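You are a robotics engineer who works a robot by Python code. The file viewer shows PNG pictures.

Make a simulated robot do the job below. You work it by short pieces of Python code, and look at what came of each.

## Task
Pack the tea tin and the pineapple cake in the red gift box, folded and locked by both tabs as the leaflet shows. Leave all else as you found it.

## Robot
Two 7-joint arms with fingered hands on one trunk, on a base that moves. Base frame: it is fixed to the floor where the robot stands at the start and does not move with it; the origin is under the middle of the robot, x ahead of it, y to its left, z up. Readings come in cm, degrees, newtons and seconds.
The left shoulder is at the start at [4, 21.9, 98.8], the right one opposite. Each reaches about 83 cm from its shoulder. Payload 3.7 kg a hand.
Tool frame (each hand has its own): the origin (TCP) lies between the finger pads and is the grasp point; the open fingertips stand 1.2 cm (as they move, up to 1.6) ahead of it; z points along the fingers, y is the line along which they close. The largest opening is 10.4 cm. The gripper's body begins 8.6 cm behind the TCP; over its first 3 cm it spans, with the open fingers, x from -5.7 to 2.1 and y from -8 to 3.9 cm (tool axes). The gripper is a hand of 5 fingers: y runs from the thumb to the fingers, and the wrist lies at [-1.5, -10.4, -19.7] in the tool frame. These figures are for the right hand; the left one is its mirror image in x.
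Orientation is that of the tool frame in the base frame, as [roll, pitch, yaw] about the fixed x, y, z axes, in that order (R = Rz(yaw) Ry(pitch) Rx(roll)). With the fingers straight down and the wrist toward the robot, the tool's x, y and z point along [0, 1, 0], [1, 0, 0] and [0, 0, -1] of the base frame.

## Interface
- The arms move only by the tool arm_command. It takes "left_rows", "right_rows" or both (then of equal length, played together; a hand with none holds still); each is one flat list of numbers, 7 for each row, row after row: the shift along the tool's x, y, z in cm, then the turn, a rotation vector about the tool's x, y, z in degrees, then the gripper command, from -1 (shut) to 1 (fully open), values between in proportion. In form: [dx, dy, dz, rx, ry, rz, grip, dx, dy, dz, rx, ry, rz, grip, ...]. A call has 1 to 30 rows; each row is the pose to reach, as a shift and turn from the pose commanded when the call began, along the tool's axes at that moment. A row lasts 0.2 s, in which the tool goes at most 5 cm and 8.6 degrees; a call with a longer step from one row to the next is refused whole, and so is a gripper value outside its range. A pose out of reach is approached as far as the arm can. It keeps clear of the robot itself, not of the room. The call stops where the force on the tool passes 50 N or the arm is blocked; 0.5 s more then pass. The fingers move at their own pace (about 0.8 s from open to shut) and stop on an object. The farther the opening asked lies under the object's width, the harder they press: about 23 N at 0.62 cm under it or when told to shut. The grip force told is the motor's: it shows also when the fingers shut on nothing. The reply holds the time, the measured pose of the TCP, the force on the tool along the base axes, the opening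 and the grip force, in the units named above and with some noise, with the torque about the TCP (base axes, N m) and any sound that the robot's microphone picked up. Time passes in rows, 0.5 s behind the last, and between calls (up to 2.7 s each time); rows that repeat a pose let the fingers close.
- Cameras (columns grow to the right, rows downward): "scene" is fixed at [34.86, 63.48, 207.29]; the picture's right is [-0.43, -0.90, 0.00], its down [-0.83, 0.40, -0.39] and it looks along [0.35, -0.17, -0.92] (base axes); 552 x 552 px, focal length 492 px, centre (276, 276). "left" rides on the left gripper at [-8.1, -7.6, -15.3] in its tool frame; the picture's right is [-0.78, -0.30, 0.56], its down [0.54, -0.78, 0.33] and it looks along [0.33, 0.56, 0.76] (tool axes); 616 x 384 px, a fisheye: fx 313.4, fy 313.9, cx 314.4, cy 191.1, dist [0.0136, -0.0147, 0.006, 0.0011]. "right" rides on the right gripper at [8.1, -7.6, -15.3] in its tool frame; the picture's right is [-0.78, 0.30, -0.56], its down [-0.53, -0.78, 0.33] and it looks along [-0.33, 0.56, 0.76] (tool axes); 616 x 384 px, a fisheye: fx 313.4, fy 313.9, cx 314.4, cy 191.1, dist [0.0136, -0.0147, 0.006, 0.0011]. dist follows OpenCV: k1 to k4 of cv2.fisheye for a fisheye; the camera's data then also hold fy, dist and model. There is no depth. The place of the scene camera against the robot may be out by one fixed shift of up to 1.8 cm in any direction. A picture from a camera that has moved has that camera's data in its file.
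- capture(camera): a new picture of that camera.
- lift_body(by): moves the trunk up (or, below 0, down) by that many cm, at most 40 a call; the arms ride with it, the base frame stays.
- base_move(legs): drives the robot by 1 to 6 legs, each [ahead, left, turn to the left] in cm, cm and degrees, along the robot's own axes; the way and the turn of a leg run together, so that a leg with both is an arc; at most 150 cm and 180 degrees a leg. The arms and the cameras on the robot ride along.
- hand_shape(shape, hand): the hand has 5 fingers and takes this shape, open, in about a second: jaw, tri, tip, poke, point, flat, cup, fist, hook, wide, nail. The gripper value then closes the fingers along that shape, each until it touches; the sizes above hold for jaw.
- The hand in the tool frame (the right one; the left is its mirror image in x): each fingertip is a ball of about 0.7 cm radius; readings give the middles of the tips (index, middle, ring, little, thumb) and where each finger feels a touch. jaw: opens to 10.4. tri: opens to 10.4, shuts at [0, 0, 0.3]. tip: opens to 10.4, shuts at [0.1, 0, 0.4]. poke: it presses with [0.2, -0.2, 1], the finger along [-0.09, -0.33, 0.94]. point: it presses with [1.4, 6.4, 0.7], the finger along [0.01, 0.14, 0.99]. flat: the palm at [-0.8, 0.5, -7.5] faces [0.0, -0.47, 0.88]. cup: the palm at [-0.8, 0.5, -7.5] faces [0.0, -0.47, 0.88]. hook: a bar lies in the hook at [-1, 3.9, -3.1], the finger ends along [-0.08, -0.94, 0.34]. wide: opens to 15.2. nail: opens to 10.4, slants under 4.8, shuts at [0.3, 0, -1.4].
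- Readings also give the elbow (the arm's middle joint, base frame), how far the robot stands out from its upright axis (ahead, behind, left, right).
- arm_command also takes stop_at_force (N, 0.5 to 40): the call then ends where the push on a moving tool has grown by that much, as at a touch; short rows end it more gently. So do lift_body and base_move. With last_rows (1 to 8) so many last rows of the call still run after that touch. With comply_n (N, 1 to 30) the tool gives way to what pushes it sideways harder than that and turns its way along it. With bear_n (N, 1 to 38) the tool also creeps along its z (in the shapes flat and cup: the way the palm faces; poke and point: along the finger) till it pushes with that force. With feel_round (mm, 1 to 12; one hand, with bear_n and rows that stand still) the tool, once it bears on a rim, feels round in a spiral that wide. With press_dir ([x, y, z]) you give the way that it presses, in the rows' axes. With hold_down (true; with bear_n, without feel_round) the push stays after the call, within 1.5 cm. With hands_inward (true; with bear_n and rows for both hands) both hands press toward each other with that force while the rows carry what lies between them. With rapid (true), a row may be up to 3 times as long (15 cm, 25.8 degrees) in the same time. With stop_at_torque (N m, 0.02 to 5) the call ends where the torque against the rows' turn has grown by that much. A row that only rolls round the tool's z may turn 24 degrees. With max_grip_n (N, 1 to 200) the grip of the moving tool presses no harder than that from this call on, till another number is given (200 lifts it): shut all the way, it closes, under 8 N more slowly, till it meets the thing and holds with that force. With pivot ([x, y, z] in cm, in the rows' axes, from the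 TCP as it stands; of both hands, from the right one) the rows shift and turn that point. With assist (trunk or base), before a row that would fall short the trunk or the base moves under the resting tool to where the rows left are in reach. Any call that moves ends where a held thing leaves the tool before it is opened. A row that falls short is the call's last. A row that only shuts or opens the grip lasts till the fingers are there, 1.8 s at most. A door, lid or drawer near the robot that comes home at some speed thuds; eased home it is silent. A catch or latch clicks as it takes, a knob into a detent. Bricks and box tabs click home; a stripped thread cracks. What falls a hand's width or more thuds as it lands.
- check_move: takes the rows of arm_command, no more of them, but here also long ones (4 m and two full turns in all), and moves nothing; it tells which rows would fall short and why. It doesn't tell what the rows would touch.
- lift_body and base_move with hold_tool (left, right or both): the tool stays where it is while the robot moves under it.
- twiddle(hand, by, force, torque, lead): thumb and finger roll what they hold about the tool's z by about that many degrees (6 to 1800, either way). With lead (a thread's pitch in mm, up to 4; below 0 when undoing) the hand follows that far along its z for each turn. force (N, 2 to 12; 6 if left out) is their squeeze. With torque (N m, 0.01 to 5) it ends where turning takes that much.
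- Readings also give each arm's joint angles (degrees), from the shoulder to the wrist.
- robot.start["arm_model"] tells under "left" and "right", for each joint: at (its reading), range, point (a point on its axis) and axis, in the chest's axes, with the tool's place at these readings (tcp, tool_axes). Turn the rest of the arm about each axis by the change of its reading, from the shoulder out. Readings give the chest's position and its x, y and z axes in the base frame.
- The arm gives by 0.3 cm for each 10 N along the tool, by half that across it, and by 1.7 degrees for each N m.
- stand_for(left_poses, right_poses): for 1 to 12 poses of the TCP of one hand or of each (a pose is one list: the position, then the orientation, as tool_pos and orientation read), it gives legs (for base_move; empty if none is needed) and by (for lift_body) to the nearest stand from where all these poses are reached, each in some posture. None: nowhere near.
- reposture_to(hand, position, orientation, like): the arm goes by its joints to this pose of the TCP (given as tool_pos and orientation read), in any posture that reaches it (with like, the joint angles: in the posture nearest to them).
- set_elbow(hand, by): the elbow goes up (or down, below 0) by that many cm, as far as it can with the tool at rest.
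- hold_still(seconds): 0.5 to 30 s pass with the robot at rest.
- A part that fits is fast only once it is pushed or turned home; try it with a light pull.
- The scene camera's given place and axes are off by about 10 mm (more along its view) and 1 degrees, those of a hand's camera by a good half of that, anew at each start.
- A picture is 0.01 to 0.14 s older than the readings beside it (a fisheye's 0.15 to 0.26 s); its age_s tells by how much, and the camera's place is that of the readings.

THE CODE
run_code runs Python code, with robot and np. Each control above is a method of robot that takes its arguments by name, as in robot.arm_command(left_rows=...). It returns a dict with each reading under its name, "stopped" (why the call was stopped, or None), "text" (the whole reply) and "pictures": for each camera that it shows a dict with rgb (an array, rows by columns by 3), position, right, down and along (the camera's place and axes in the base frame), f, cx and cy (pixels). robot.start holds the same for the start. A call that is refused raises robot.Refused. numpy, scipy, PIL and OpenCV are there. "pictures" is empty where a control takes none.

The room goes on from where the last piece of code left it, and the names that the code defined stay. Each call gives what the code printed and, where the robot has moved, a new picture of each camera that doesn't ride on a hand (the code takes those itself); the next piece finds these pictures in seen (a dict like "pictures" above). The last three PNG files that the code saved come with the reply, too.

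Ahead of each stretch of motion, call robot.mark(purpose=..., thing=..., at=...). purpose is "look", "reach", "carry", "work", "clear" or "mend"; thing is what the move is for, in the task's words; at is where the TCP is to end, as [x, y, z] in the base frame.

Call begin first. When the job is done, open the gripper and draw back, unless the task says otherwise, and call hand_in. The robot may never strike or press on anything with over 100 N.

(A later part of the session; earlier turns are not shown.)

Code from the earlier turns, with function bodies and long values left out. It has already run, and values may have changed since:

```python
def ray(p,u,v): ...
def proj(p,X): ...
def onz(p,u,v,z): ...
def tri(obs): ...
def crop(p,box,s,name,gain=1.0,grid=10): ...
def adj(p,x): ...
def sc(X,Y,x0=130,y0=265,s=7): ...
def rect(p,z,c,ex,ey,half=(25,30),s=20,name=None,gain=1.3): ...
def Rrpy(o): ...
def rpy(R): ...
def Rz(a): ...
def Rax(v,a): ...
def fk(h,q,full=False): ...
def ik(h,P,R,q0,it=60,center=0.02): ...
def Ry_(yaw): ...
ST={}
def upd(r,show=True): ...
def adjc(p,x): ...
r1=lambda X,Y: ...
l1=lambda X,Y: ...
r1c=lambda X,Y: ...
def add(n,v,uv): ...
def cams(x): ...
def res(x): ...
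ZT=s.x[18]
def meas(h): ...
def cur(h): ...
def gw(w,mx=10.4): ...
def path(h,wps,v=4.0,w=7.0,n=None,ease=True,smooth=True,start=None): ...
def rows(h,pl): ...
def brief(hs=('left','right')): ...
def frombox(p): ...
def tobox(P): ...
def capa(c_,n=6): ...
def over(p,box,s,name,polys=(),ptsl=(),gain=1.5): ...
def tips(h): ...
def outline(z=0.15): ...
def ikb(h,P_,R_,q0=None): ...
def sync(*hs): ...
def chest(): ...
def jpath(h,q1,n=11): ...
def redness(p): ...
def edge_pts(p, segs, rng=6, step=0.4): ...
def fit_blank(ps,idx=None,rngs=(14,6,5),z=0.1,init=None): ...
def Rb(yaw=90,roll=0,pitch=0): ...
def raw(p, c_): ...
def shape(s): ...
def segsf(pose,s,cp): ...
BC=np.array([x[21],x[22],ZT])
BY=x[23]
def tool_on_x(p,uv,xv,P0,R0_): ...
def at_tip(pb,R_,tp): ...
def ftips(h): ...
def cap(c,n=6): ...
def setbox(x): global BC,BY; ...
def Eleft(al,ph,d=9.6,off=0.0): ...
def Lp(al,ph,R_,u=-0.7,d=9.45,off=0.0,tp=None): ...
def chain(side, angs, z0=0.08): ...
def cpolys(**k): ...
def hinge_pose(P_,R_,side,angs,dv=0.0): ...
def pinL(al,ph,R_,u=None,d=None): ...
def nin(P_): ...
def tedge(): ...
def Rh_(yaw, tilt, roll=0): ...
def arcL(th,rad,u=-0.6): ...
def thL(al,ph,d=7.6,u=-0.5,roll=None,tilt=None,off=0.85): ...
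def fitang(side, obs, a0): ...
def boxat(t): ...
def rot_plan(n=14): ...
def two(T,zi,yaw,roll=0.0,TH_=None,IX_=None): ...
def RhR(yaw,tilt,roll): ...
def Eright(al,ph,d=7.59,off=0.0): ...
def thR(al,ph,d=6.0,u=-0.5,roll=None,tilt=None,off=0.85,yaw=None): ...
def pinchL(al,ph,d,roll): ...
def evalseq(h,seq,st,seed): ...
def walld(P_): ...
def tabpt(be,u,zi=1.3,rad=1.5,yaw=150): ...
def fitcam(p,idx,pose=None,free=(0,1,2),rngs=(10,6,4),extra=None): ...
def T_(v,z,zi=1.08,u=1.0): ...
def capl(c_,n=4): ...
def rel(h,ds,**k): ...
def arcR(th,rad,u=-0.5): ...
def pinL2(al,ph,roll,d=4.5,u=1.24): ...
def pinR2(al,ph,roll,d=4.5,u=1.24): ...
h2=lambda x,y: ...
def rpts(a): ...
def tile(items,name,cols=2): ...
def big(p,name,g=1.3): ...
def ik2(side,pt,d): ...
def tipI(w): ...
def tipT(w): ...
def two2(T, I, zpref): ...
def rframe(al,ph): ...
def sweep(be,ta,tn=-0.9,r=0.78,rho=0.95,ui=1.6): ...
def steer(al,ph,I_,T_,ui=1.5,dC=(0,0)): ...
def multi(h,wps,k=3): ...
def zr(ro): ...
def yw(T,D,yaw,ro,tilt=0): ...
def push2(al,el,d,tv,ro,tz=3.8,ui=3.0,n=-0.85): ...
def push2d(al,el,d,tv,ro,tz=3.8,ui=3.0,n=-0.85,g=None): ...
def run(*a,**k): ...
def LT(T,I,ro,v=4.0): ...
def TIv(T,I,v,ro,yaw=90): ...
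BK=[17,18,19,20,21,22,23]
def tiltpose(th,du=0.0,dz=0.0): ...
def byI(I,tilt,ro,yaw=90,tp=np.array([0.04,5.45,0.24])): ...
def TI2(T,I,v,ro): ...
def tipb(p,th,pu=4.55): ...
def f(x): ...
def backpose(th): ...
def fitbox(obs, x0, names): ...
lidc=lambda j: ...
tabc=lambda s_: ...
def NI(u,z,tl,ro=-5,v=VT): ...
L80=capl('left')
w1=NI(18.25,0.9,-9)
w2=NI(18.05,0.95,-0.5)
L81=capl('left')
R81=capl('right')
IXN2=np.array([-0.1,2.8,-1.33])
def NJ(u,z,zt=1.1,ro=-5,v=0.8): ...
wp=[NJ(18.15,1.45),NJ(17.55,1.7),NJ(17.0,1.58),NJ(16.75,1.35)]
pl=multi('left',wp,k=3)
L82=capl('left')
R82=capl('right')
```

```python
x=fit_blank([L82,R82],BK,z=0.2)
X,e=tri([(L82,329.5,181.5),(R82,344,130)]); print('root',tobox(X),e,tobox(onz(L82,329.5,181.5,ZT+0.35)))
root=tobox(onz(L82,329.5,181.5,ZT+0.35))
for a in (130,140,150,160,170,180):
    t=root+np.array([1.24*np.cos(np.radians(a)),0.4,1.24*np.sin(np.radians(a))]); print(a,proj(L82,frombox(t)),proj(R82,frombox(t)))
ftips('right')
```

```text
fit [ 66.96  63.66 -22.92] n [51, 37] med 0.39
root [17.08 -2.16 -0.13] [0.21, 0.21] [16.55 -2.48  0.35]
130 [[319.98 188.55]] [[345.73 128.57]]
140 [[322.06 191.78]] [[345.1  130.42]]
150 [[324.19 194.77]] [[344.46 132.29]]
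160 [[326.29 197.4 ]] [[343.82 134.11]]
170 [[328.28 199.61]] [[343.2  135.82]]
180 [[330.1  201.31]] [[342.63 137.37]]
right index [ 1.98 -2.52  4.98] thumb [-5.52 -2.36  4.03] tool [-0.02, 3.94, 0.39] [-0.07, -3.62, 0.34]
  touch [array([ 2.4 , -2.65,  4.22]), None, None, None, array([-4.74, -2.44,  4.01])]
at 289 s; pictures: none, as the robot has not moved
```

```python
setbox([66.96,63.66,-22.9])
I0=tobox(cur('left')[0]+cur('left')[1]@IXN2); print(I0)
w=NJ(I0[0]+0.05,I0[2]-0.28,zt=1.15,v=I0[1])
r=run(left=path('left',[w],n=3),stop_at_force=4)
ftips('left')
L83=capl('left'); R83=capl('right')
tile([(L83,(240,150,350,260),8,4.0),(R83,(270,70,380,180),8,3.0)],'T.png')
```

```text
[17.17  1.04  1.35]
t 290.4 stopped None {}
left pos [80.58 58.97 81.58] box [14.37  0.98 -0.32] rpy [-179.1, 5.0, 67.3] F [0.3, 0.6, 1.8] w 4.05 gf 0.1 q [ 76.  35. -59.  79.  52. -80.  43.] el [59. 90. 92.]
    left_touch [[-0.55, 2.45, -0.72], None, None, None, None]
left index [17.1   0.99  0.99] thumb [11.53  0.98  1.19] tool [-0.11, 2.71, -1.35] [-0.12, -2.86, -1.46]
  touch [array([16.83,  0.5 ,  0.41]), None, None, None, None]
at 290 s; pictures: scene, t.png, T.png
```

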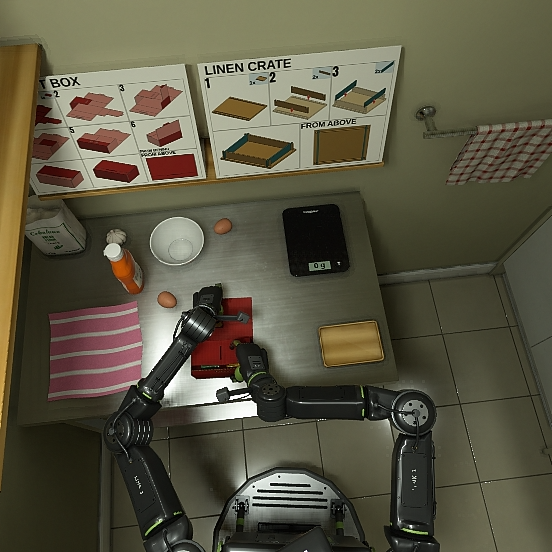

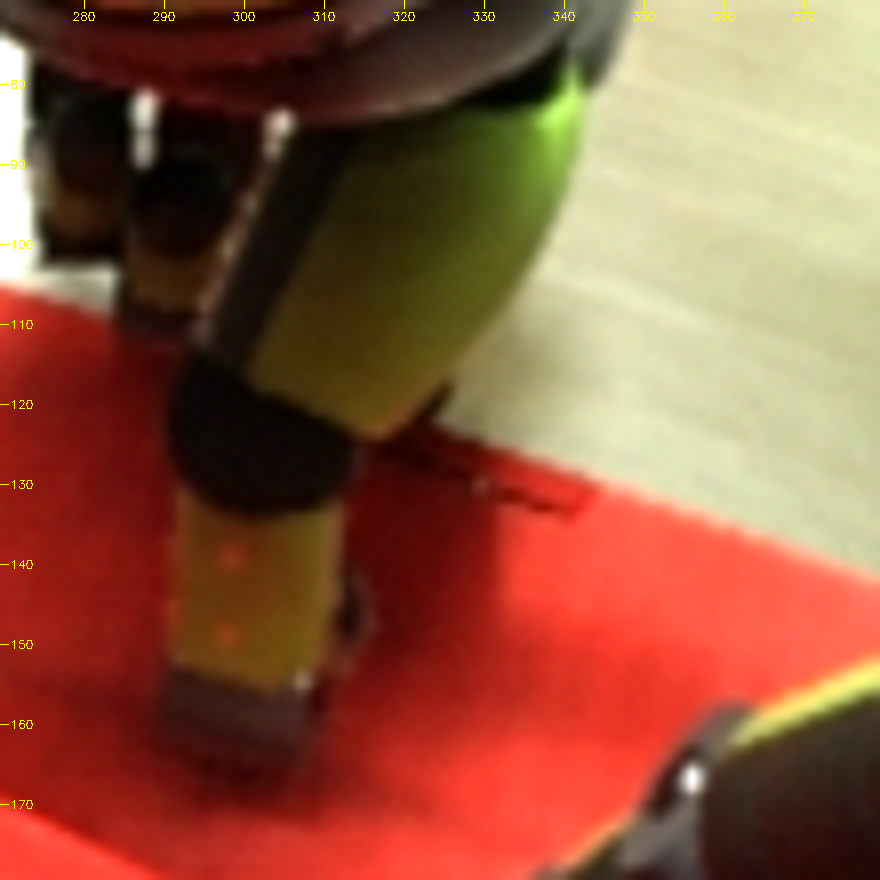

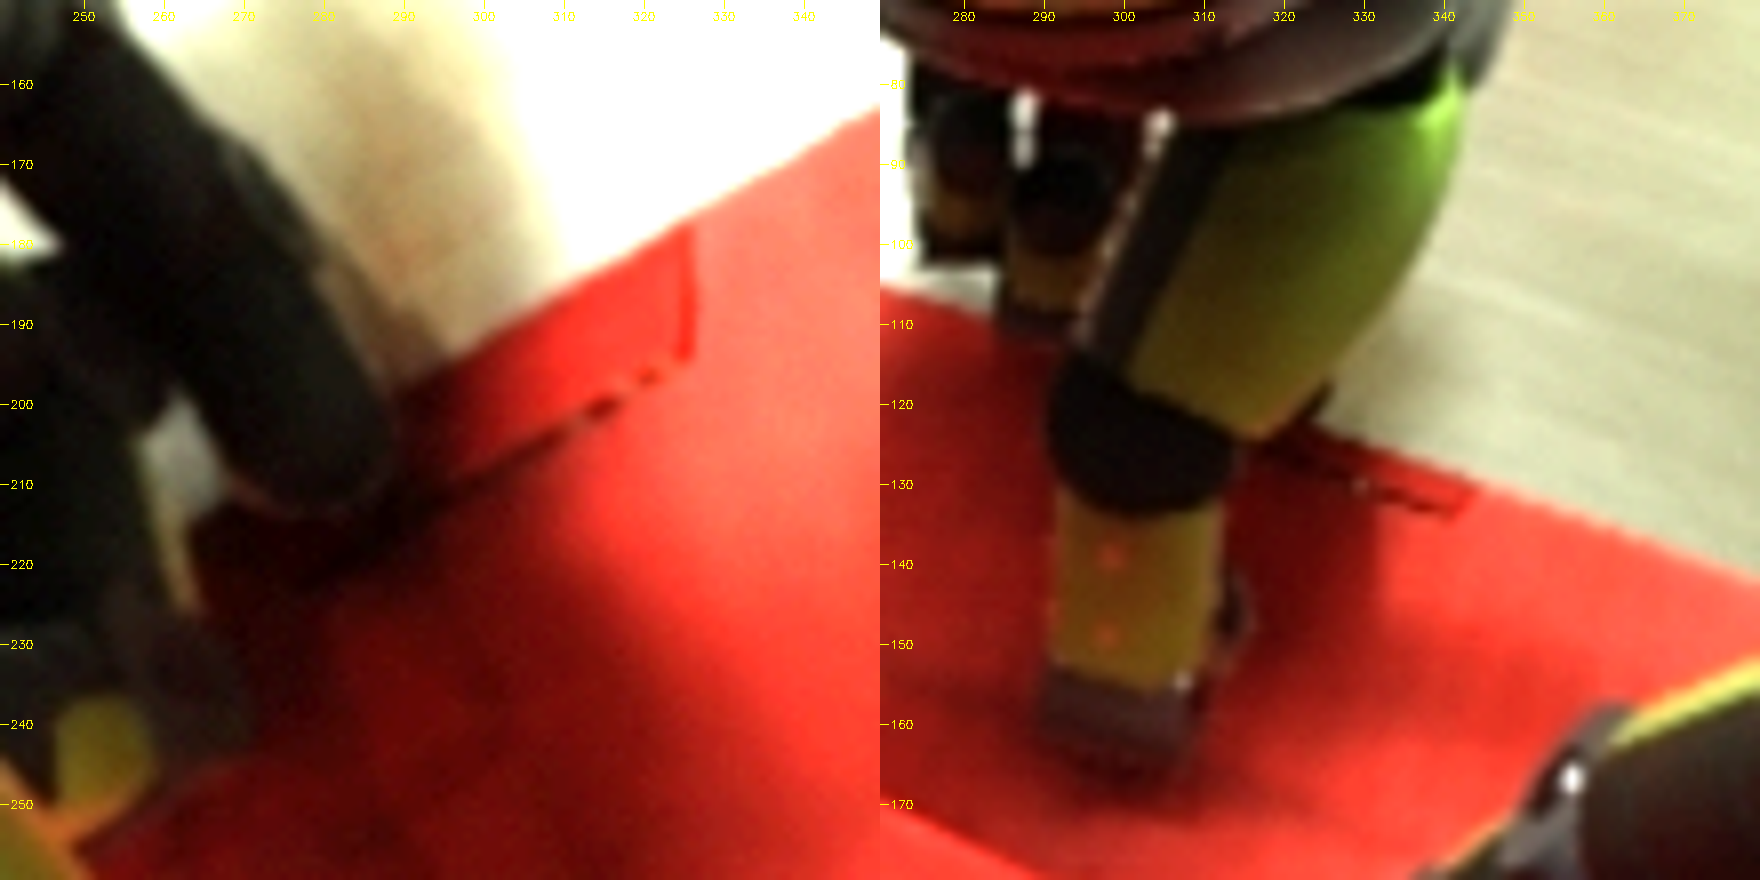

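```python
wp=[NJ(17.7,1.7,zt=1.45,v=1.0),NJ(19.0,2.3,zt=2.2,v=1.6),NJ(20.5,2.3,zt=2.2,v=3.6),NJ(20.6,1.3,zt=1.1,v=4.0)]
st_=(ST['chest position'][0],ST['chest position'][1],ST['robot x, y, heading'][2],ST['chest position'][2])
print([ikb('left',*w) for w in wp]); print(walld(ikb('left',*wp[-1])[3]))
robot.mark(purpose='work',thing='red gift box (release the lid tab, hold the lid down)',at=[float(x) for x in wp[-1][0]])
pl=path('left',wp,n=10)
r=run(left=pl)
ftips('left')
L84=capl('left'); R84=capl('right')
big(L84,'L.png',1.6)
tile([(L84,(260,170,400,310),6,3.0),(R84,(240,50,380,190),6,2.5)],'T.png')
```

```text
[(array([ 81.,  38., -68.,  81.,  55., -73.,  47.]), np.float64(0.0), 42, array([59., 92., 94.])), (array([ 82.,  37., -68.,  75.,  58., -73.,  43.]), np.float64(0.0), 42, array([59., 91., 95.])), (array([ 82.,  36., -66.,  70.,  58., -72.,  38.]), np.float64(0.0), 43, array([59., 90., 95.])), (array([ 80.,  37., -65.,  71.,  57., -70.,  38.]), np.float64(0.0), 45, array([59., 91., 94.]))]
31.991699999999994
t 293.5 stopped None {}
left pos [84.91 60.35 81.54] box [17.82  3.94 -0.36] rpy [178.3, 5.1, 67.1] F [0.1, 0.6, 0.0] w 4.23 gf 0.0 q [ 77.  36. -59.  71.  53. -73.  37.] el [59. 91. 93.]
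left index [20.57  3.92  1.15] thumb [15.    3.88  1.19] tool [-0.15, 2.79, -1.42] [-0.19, -2.78, -1.62]
at 294 s; pictures: scene, L.png, t.png, T.png
```

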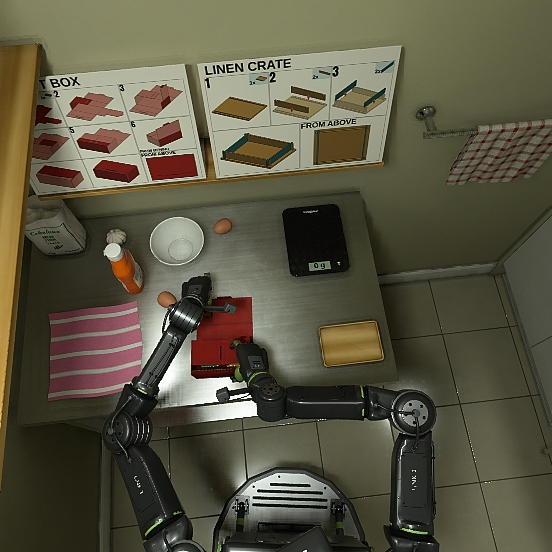

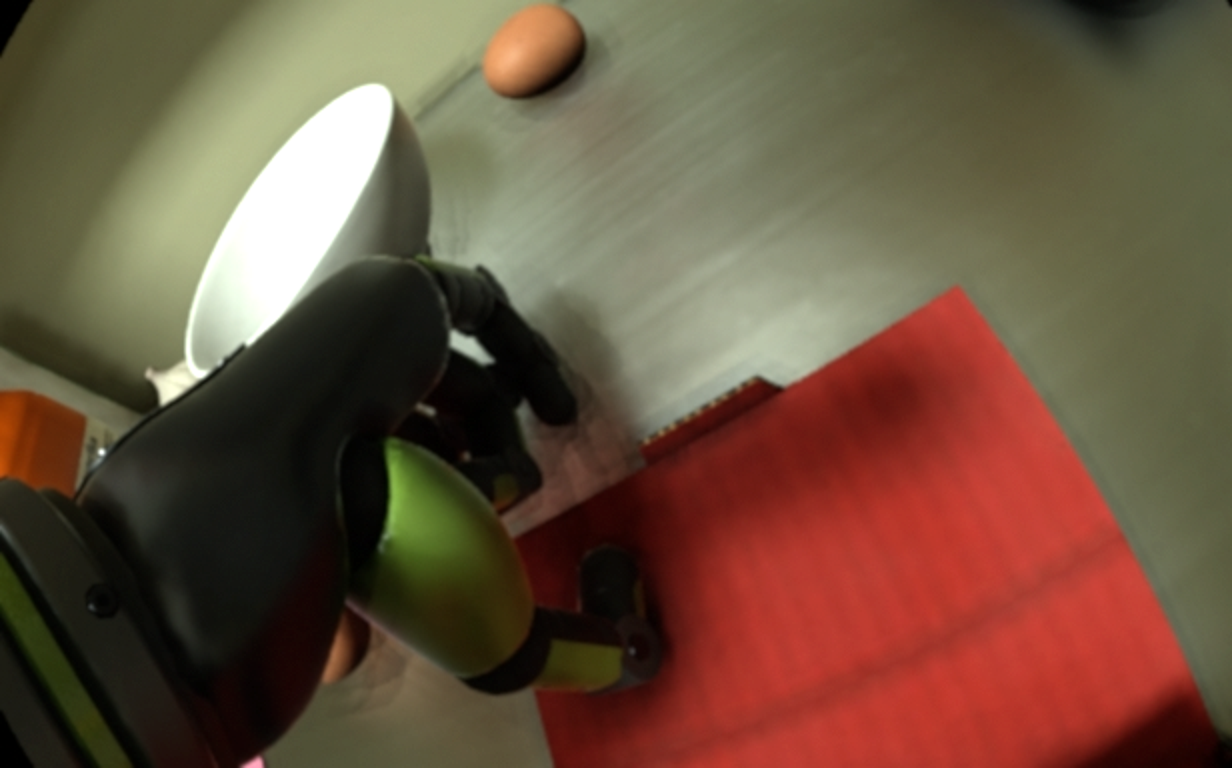

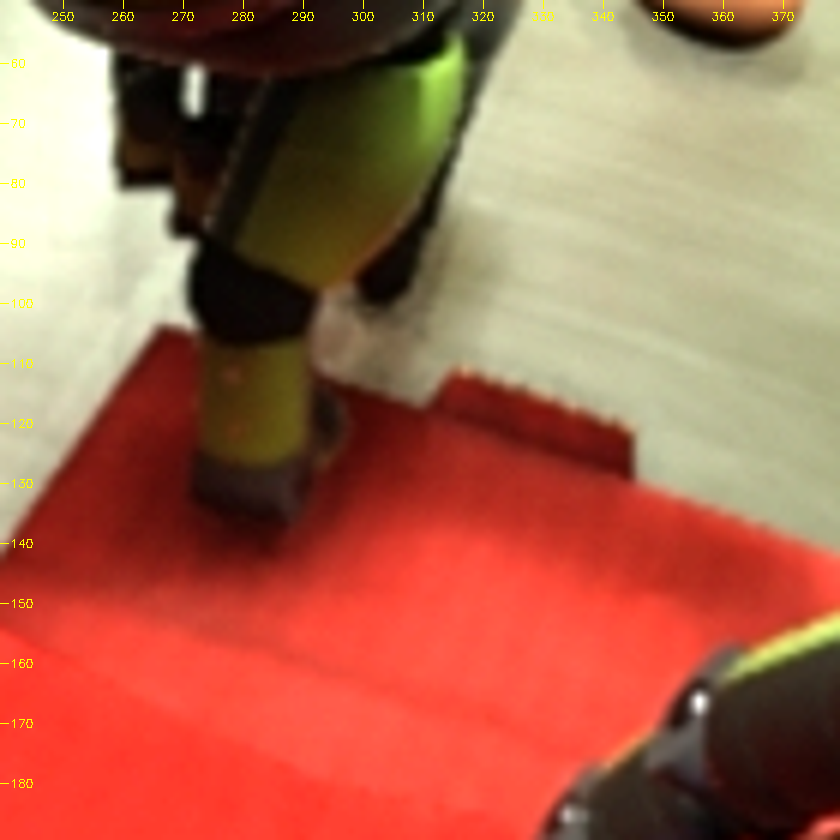

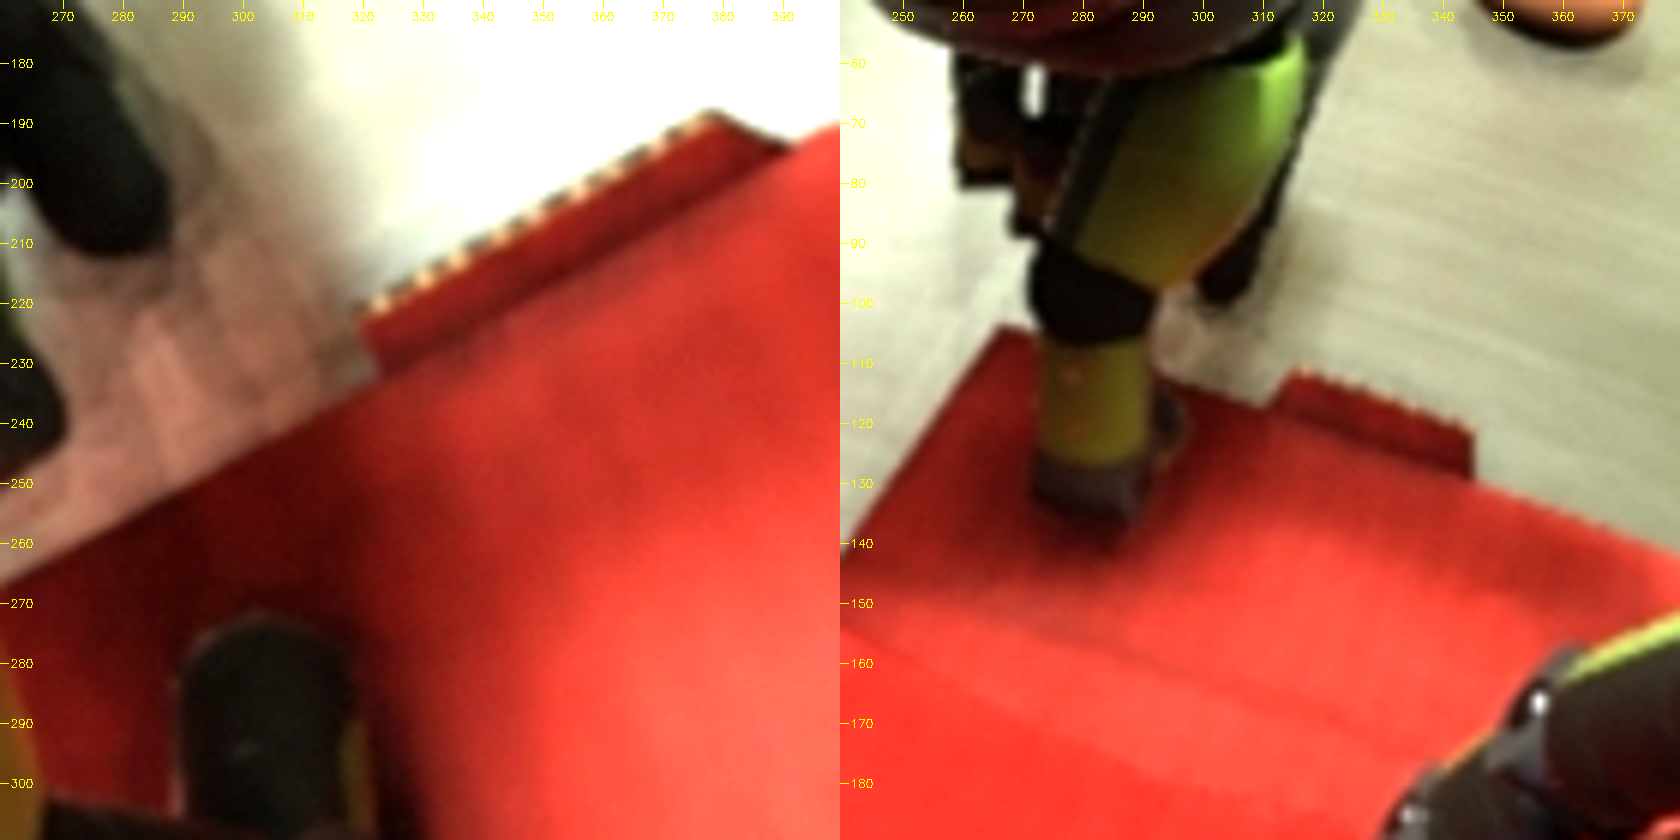

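```python
P={}
for nm,a,b in [('tipR',(378,188.5),(345,121)),('rootR',(391.5,194.5),(345,130)),('tipL',(319.5,222.5),(315,111)),('rootL',(323,232),(311,117.5))]:
    X,e=tri([(L84,*a),(R84,*b)]); P[nm]=tobox(X); print(nm,tobox(X),e)
for s in 'RL':
    d=P['tip'+s]-P['root'+s]; print(np.degrees(np.arctan2(d[2],d[0])),np.hypot(d[0],d[2]))
# from the left camera alone
for (rt,tp,dv) in [((391.5,194.5),(378,188.5),0.4),((323,232),(319.5,222.5),-0.4)]:
    root=tobox(onz(L84,*rt,ZT+0.3))
    print(root,[(a,(proj(L84,frombox(root+np.array([1.24*np.cos(np.radians(a)),dv,1.24*np.sin(np.radians(a))])))[0]-tp).round(1)) for a in (70,80,90,100)])
x=fit_blank([L84,R84],BK,z=0.2)
big(R84,'R.png',1.5)
over(R84,(120,60,440,340),4,'R2.png',cpolys(B=[0,0,85],F=[88,12],L=[82,104],R=[100,86]),tips('right'),1.6)
print(tobox(onz(L80,490,373,ZT+3.05)),tobox(onz(L80,490,373,ZT+0.2)))
crop(L80,(400,290,580,384),7,'C.png',5.0)
```

```text
tipR [17.42 -1.54  1.34] [0.04, 0.04]
rootR [17.37 -1.9   0.19] [0.06, 0.06]
tipL [17.46  2.    1.26] [0.05, 0.05]
rootL [17.35  2.28  0.33] [0.01, 0.01]
87.83762886109989 1.1589850888650575
83.14345526355851 0.9371602926025553
[17.3  -1.97  0.3 ] [(70, array([-3.5, -5.7])), (80, array([-2.3, -3. ])), (90, array([-0.7,  0.2])), (100, array([1.2, 3.8]))]
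[17.37  2.3   0.3 ] [(70, array([-2.9, -7.3])), (80, array([-2.3, -4.4])), (90, array([-1.2, -1.1])), (100, array([0.2, 2.4]))]
fit [ 67.23  63.77 -22.99] n [52, 49] med 0.36
[ 5.55 -5.05  3.05] [ 4.24 -4.95  0.2 ]
at 294 s; pictures: R.png, R2.png, C.png
```

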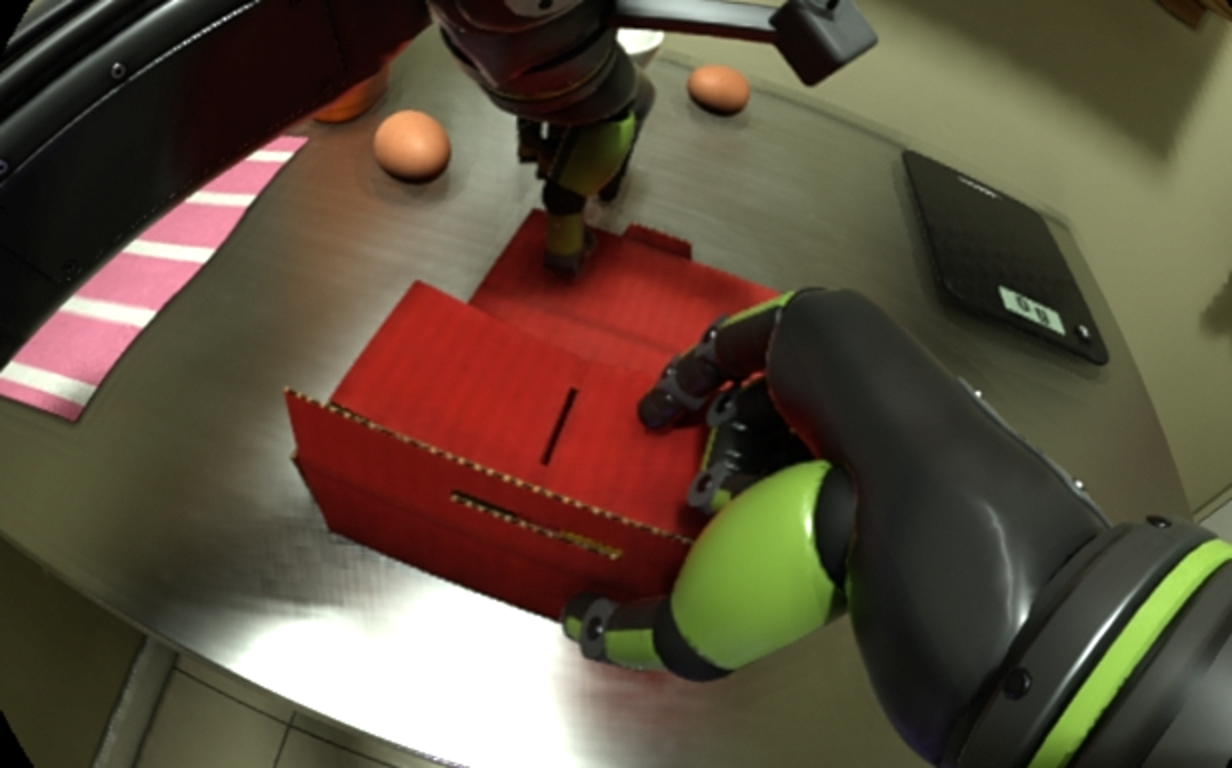

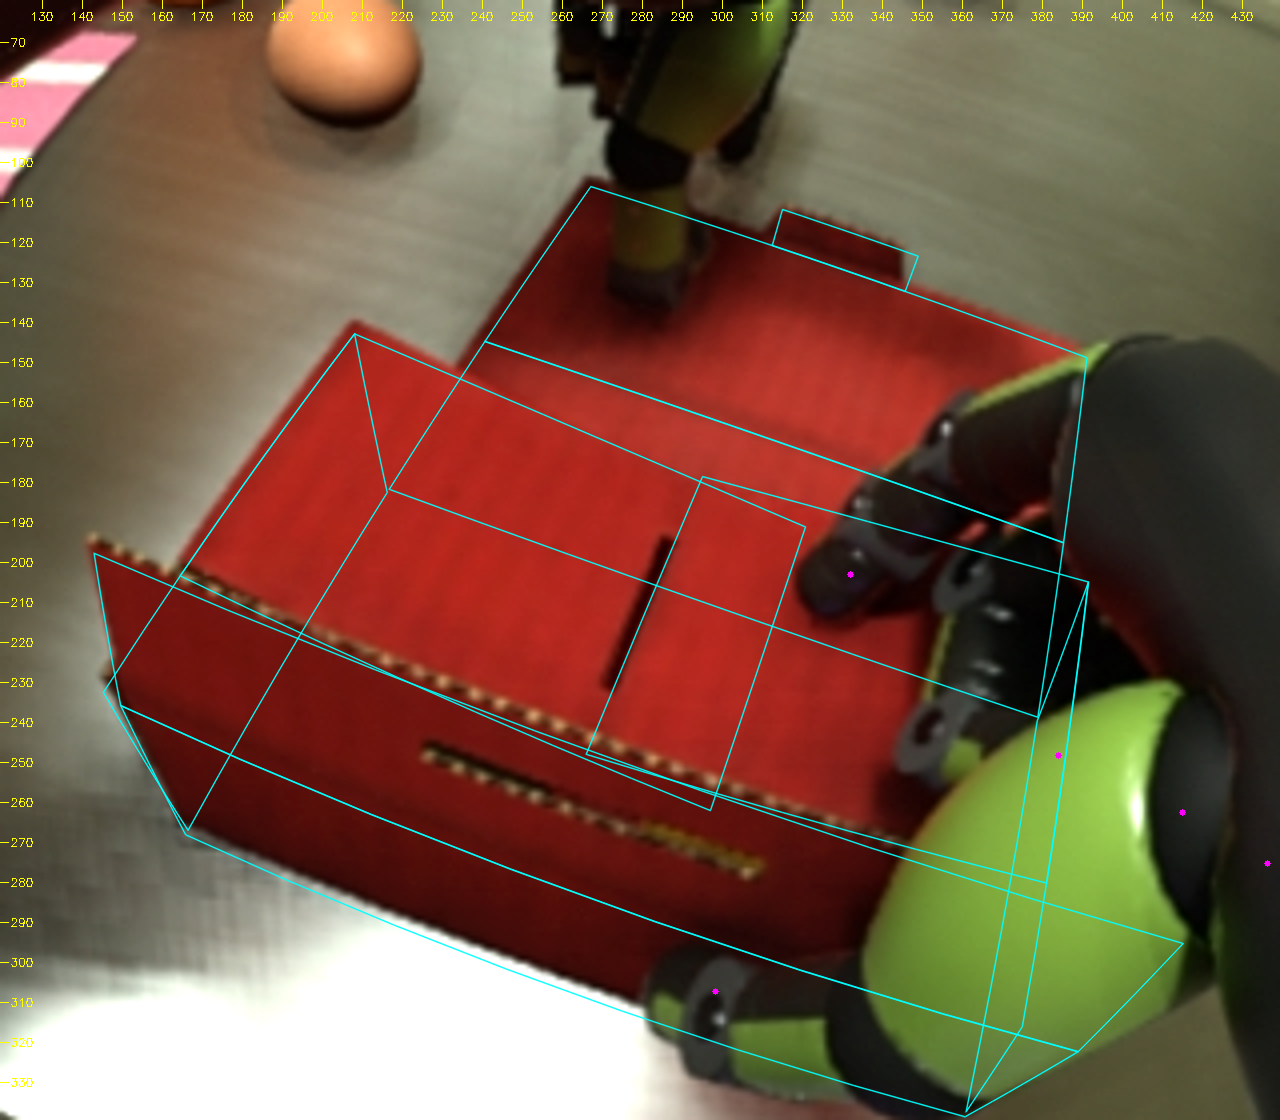

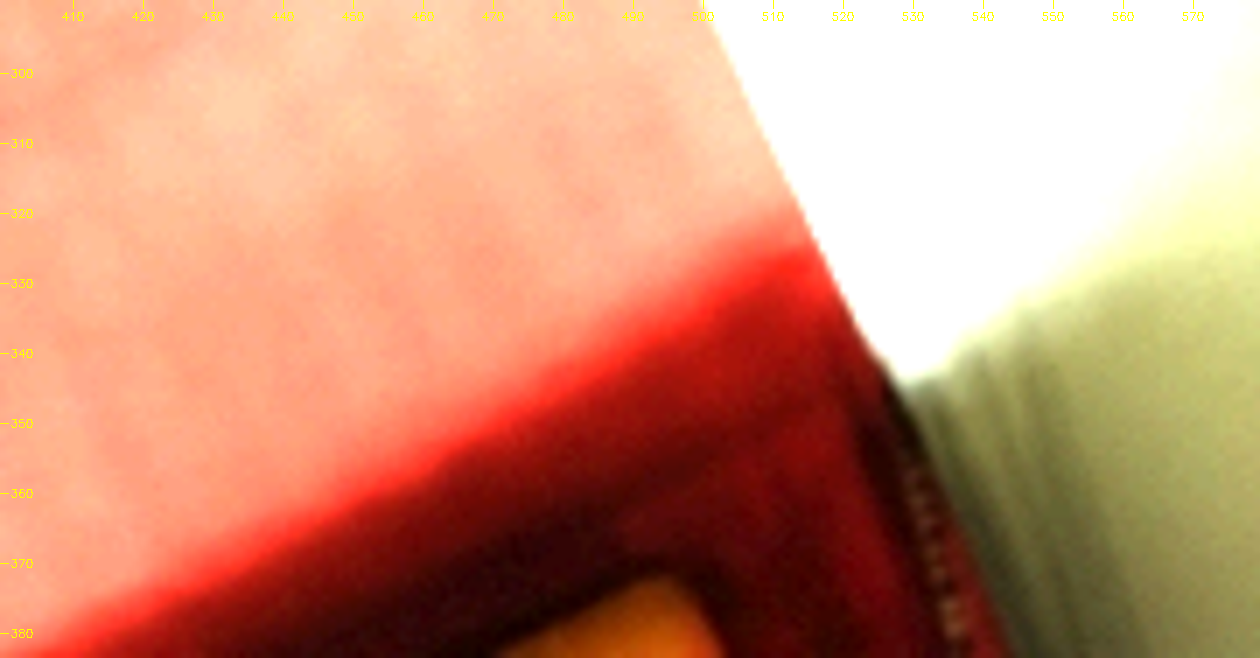

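```python
setbox([67.2,63.72,-23.0])
def RT(u,z,tl,ro=22,v=-4.0,yaw=90,w=7.0): R_=Rh_(yaw,tl,ro); return (at_tip([u,v,z],R_,tipT(w)),R_,gw(w))
print(tobox(cur('right')[0]+cur('right')[1]@tipT(7.0)), Rz(-BY)@cur('right')[1])
A_=[RT(-5.6,5.4,12,24,-2.9),RT(-5.3,7.3,15,22,-3.8),RT(-4.1,7.6,16),RT(-3.1,7.05,16),RT(-2.4,6.0,16)]
B_=[RT(-4.1,5.8,17),RT(-5.5,5.55,18),RT(-6.15,5.1,20),RT(-7.05,4.4,24),RT(-7.85,3.1,29),RT(-7.85,1.7,35)]
q=ST['right_joint angles']
for w in A_+B_:
    o=ikb('right',w[0],w[1],q); q=o[0]; print(o,tobox(w[0]+w[1]@tipI(7)))
run(right=path('right',A_+B_,n=25),check=True)
```

```text
[-5.83 -2.37  4.03] [[-0.03  0.99  0.12]
 [ 0.91 -0.02  0.42]
 [ 0.42  0.13 -0.9 ]]
(array([ 110.,    5., -100.,  100., -125.,   65.,  -65.]), np.float64(0.0), 28, array([ 33.,  34., 108.])) [ 2.63 -3.53  6.87]
(array([ 114.,    5., -100.,  101., -125.,   67.,  -65.]), np.float64(0.0), 28, array([ 33.,  34., 110.])) [ 2.83 -4.54  9.19]
(array([ 114.,    5., -100.,   99., -125.,   67.,  -66.]), np.float64(0.0), 28, array([ 33.,  34., 110.])) [ 3.99 -4.8   9.62]
(array([ 112.,    5., -100.,   97., -126.,   66.,  -67.]), np.float64(0.0), 28, array([ 33.,  34., 109.])) [ 4.99 -4.8   9.07]
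(array([ 111.,    5., -101.,   96., -128.,   65.,  -67.]), np.float64(0.0), 28, array([ 33.,  34., 108.])) [ 5.69 -4.8   8.02]
(array([ 112.,    5., -102.,  100., -129.,   67.,  -63.]), np.float64(0.0), 28, array([ 33.,  34., 109.])) [ 3.95 -4.85  7.96]
(array([ 113.,    5., -103.,  104., -130.,   69.,  -59.]), np.float64(0.0), 28, array([ 33.,  35., 110.])) [ 2.51 -4.9   7.84]
(array([ 114.,    4., -104.,  106., -133.,   71.,  -55.]), np.float64(0.0), 27, array([ 33.,  35., 110.])) [ 1.77 -5.01  7.64]
(array([ 116.,    2., -107.,  110., -136.,   74.,  -47.]), np.float64(0.0), 25, array([ 33.,  36., 111.])) [ 0.66 -5.21  7.45]
(array([ 118.,   -2., -112.,  113., -140.,   79.,  -38.]), np.float64(0.0), 21, array([ 34.,  38., 112.])) [-0.45 -5.46  6.76]
(array([ 119.,   -7., -117.,  114., -144.,   84.,  -30.]), np.float64(0.0), 16, array([ 34.,  41., 112.])) [-0.91 -5.74  6.06]
CHECK 25 every row is in reach
right fingertips at the last pose, as now bent (base frame): [[64.0, 58.9, 87.9], [57.3, 60.1, 89.2], [56.1, 58.8, 89.1], [55.1, 57.9, 89.0], [58.9, 62.9, 83.9]]
at 294 s; pictures: scene
```

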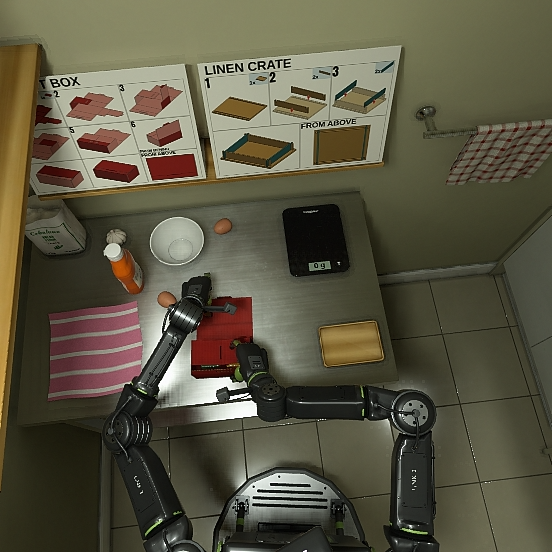

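```python
robot.mark(purpose='work',thing='front lip of the red gift box',at=[float(x) for x in A_[-1][0]])
PL,RL=cur('left')
pl=path('left',[(PL+[0,0,-0.25],RL)],n=2)
pr=path('right',A_,n=14)
r=run(left=pl,right=pr)
ftips('left'); ftips('right')
R85=capl('right'); big(R85,'R.png',1.5)
S85=capl('scene'); crop(S85,(160,270,300,410),7,'S.png',1.5)
```

```text
t 296.8 stopped None {}
left pos [84.78 60.49 81.57] box [17.44  3.9  -0.33] rpy [178.3, 5.1, 67.0] F [2.3, 0.5, 3.9] w 4.17 gf 0.1 q [ 77.  36. -59.  71.  54. -73.  36.] el [59. 90. 92.]
    left_touch [None, None, None, None, [0.2, -3.02, -0.63]]
right pos [66.72 59.07 89.6 ] box [ 1.38 -4.47  7.7 ] rpy [164.7, -22.3, 67.1] F [-5.8, -0.1, 6.3] w 6.94 gf 0.2 q [ 104.    6.  -93.   96. -130.   70.  -73.] el [ 34.  33. 105.]
    right_touch [None, None, None, None, [-0.11, -4.1, 0.52]]
left index [20.19  3.88  1.18] thumb [14.56  3.82  1.08] tool [-0.15, 2.79, -1.42] [-0.2, -2.84, -1.48]
  touch [None, None, None, None, array([14.41,  4.14,  0.19])]
right index [ 5.57 -4.66  8.32] thumb [-2.77 -3.91  6.32] tool [0.05, 4.22, 0.48] [0.0, -4.39, 0.35]
  touch [None, None, None, None, array([-2.44, -3.98,  6.19])]
at 297 s; pictures: scene, R.png, S.png
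```

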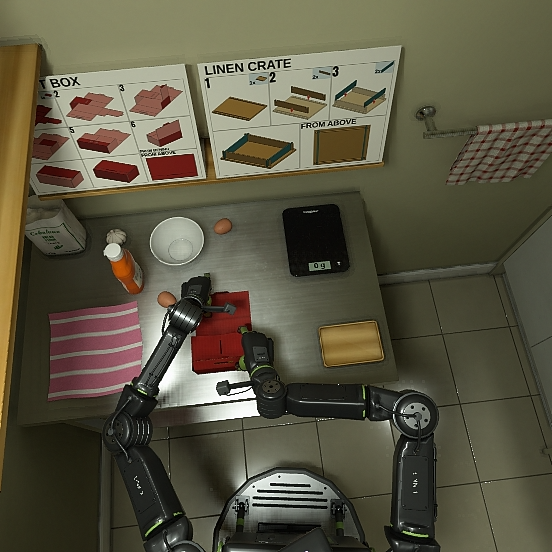

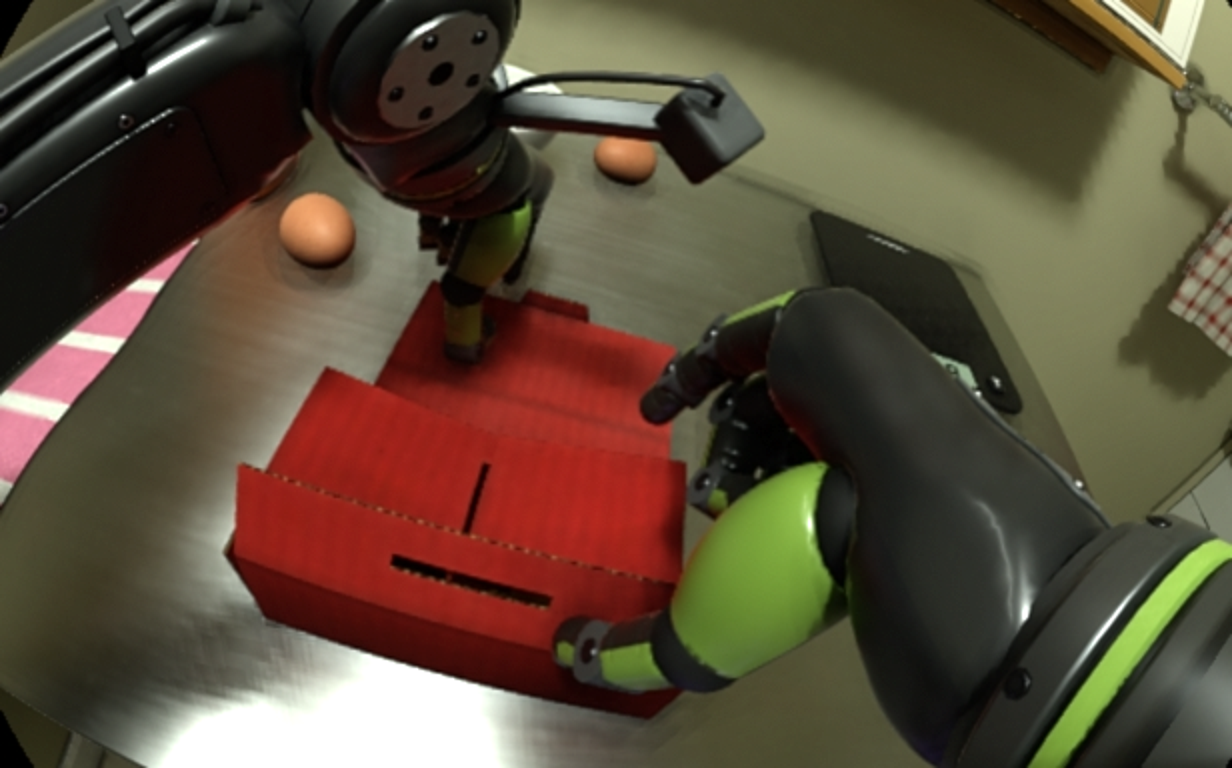

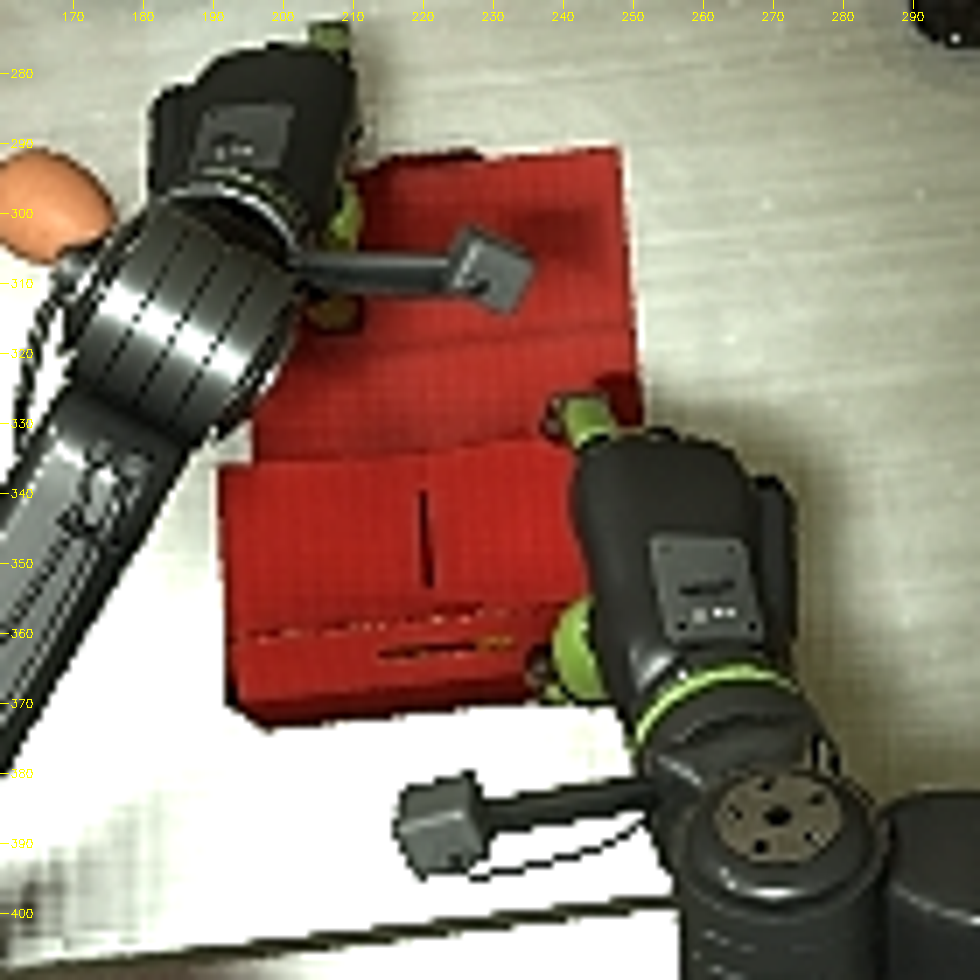

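```python
L85=capl('left')
x=fit_blank([L85,R85],BK,z=0.2,init=[68.6,63.3,-22],rngs=(20,10,5,5))
setbox(x)
ftips('right'); ftips('left')
a=fitang('F',[(R85,0,2,h2(231,555)),(R85,1,2,h2(239,465)),(R85,0,1,h2(683,690))],[90,55])
over(R85,(90,120,400,380),4,'R2.png',cpolys(B=[0,0,85],F=list(a),L=[82,104],R=[100,86]),tips('right'),1.6)
big(L85,'L.png',1.5)
```

```text
fit [ 68.36  62.96 -20.01] n [52, 53] med 0.52
right index [ 3.97 -4.63  8.32] thumb [-4.32 -3.44  6.32] tool [0.05, 4.22, 0.48] [0.0, -4.39, 0.35]
  touch [None, None, None, None, array([-4.  , -3.53,  6.19])]
left index [19.02  3.14  1.18] thumb [13.39  3.37  1.08] tool [-0.15, 2.79, -1.42] [-0.2, -2.84, -1.48]
  touch [None, None, None, None, array([13.25,  3.7 ,  0.19])]
F angles [88.98 36.77] res [ 0.8  2.8  0.7  1.3  6.8 -2.6]
at 297 s; pictures: R2.png, L.png
```

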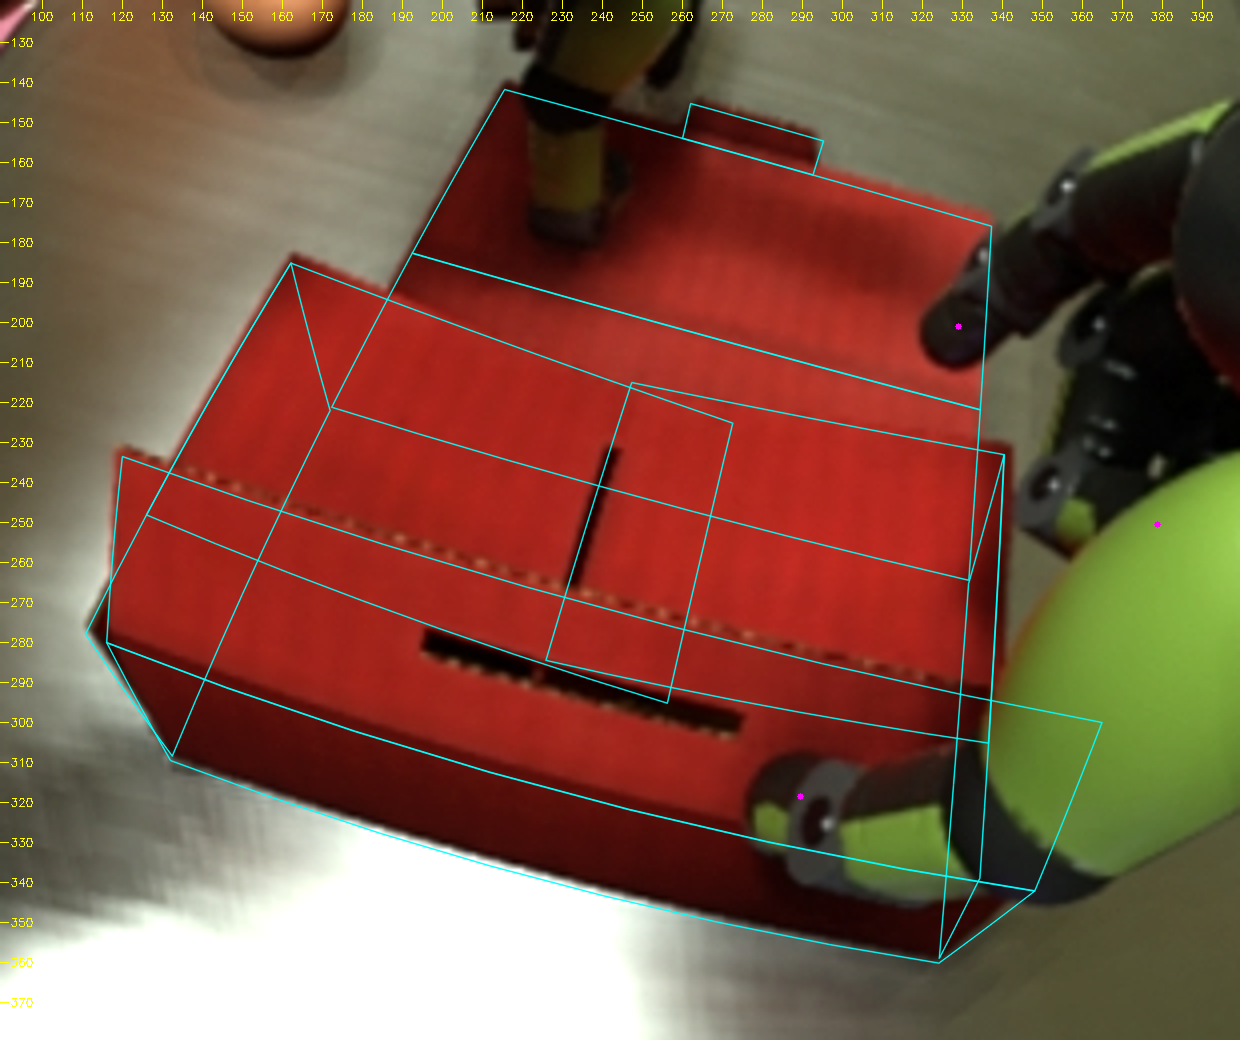

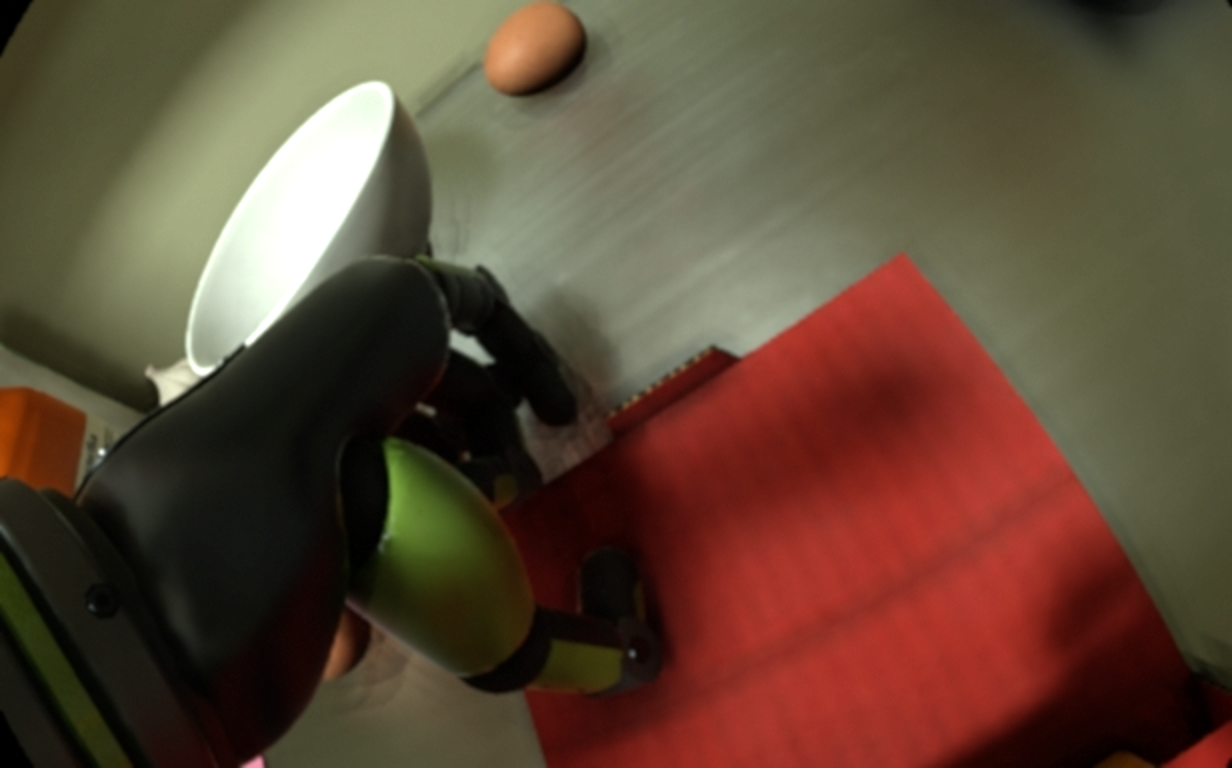

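```python
PL,RL=cur('left')
wp=[RT(-4.85,6.8,16,v=-3.5),RT(-4.5,8.2,16,v=-3.5)]
robot.mark(purpose='mend',thing='front lip of the red gift box',at=[float(x) for x in wp[-1][0]])
r=run(left=path('left',[(PL+[0,0,-0.2],RL)],n=2),right=path('right',wp,n=5))
ftips('right')
R86=capl('right'); L86=capl('left')
x=fit_blank([L86,R86],BK,z=0.2,rngs=(10,5,5)); setbox(x); ftips('right')
over(R86,(90,120,400,380),4,'R2.png',cpolys(B=[0,0,85],F=[89,22],L=[82,104],R=[100,86]),tips('right'),1.6)
```

```text
t 298.5 stopped None {}
left pos [84.82 60.43 81.57] box [16.33  3.25 -0.33] rpy [178.4, 5.2, 67.1] F [0.9, 2.0, 5.7] w 4.27 gf 0.2 q [ 77.  36. -59.  71.  54. -73.  36.] el [59. 90. 92.]
    left_touch [None, None, None, None, [-0.1, -3.06, -0.78]]
right pos [66.53 59.37 91.51] box [-0.49 -4.    9.61] rpy [163.9, -22.1, 69.8] F [0.4, 0.0, 0.1] w 7.1 gf 0.0 q [ 106.    7.  -92.   97. -128.   69.  -76.] el [ 34.  33. 106.]
    right_touch [None, None, None, None, [0.16, -3.6, 0.57]]
right index [ 3.69 -4.23 10.29] thumb [-4.54 -3.19  8.31] tool [0.05, 4.22, 0.48] [0.25, -4.31, 0.32]
  touch [None, None, None, None, array([-3.79, -3.26,  8.24])]
fit [ 68.67  63.08 -19.95] n [52, 55] med 0.41
right index [ 3.44 -4.46 10.29] thumb [-4.8  -3.4   8.31] tool [0.05, 4.22, 0.48] [0.25, -4.31, 0.32]
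  touch [None, None, None, None, array([-4.04, -3.47,  8.24])]
at 299 s; pictures: scene, R2.png
```

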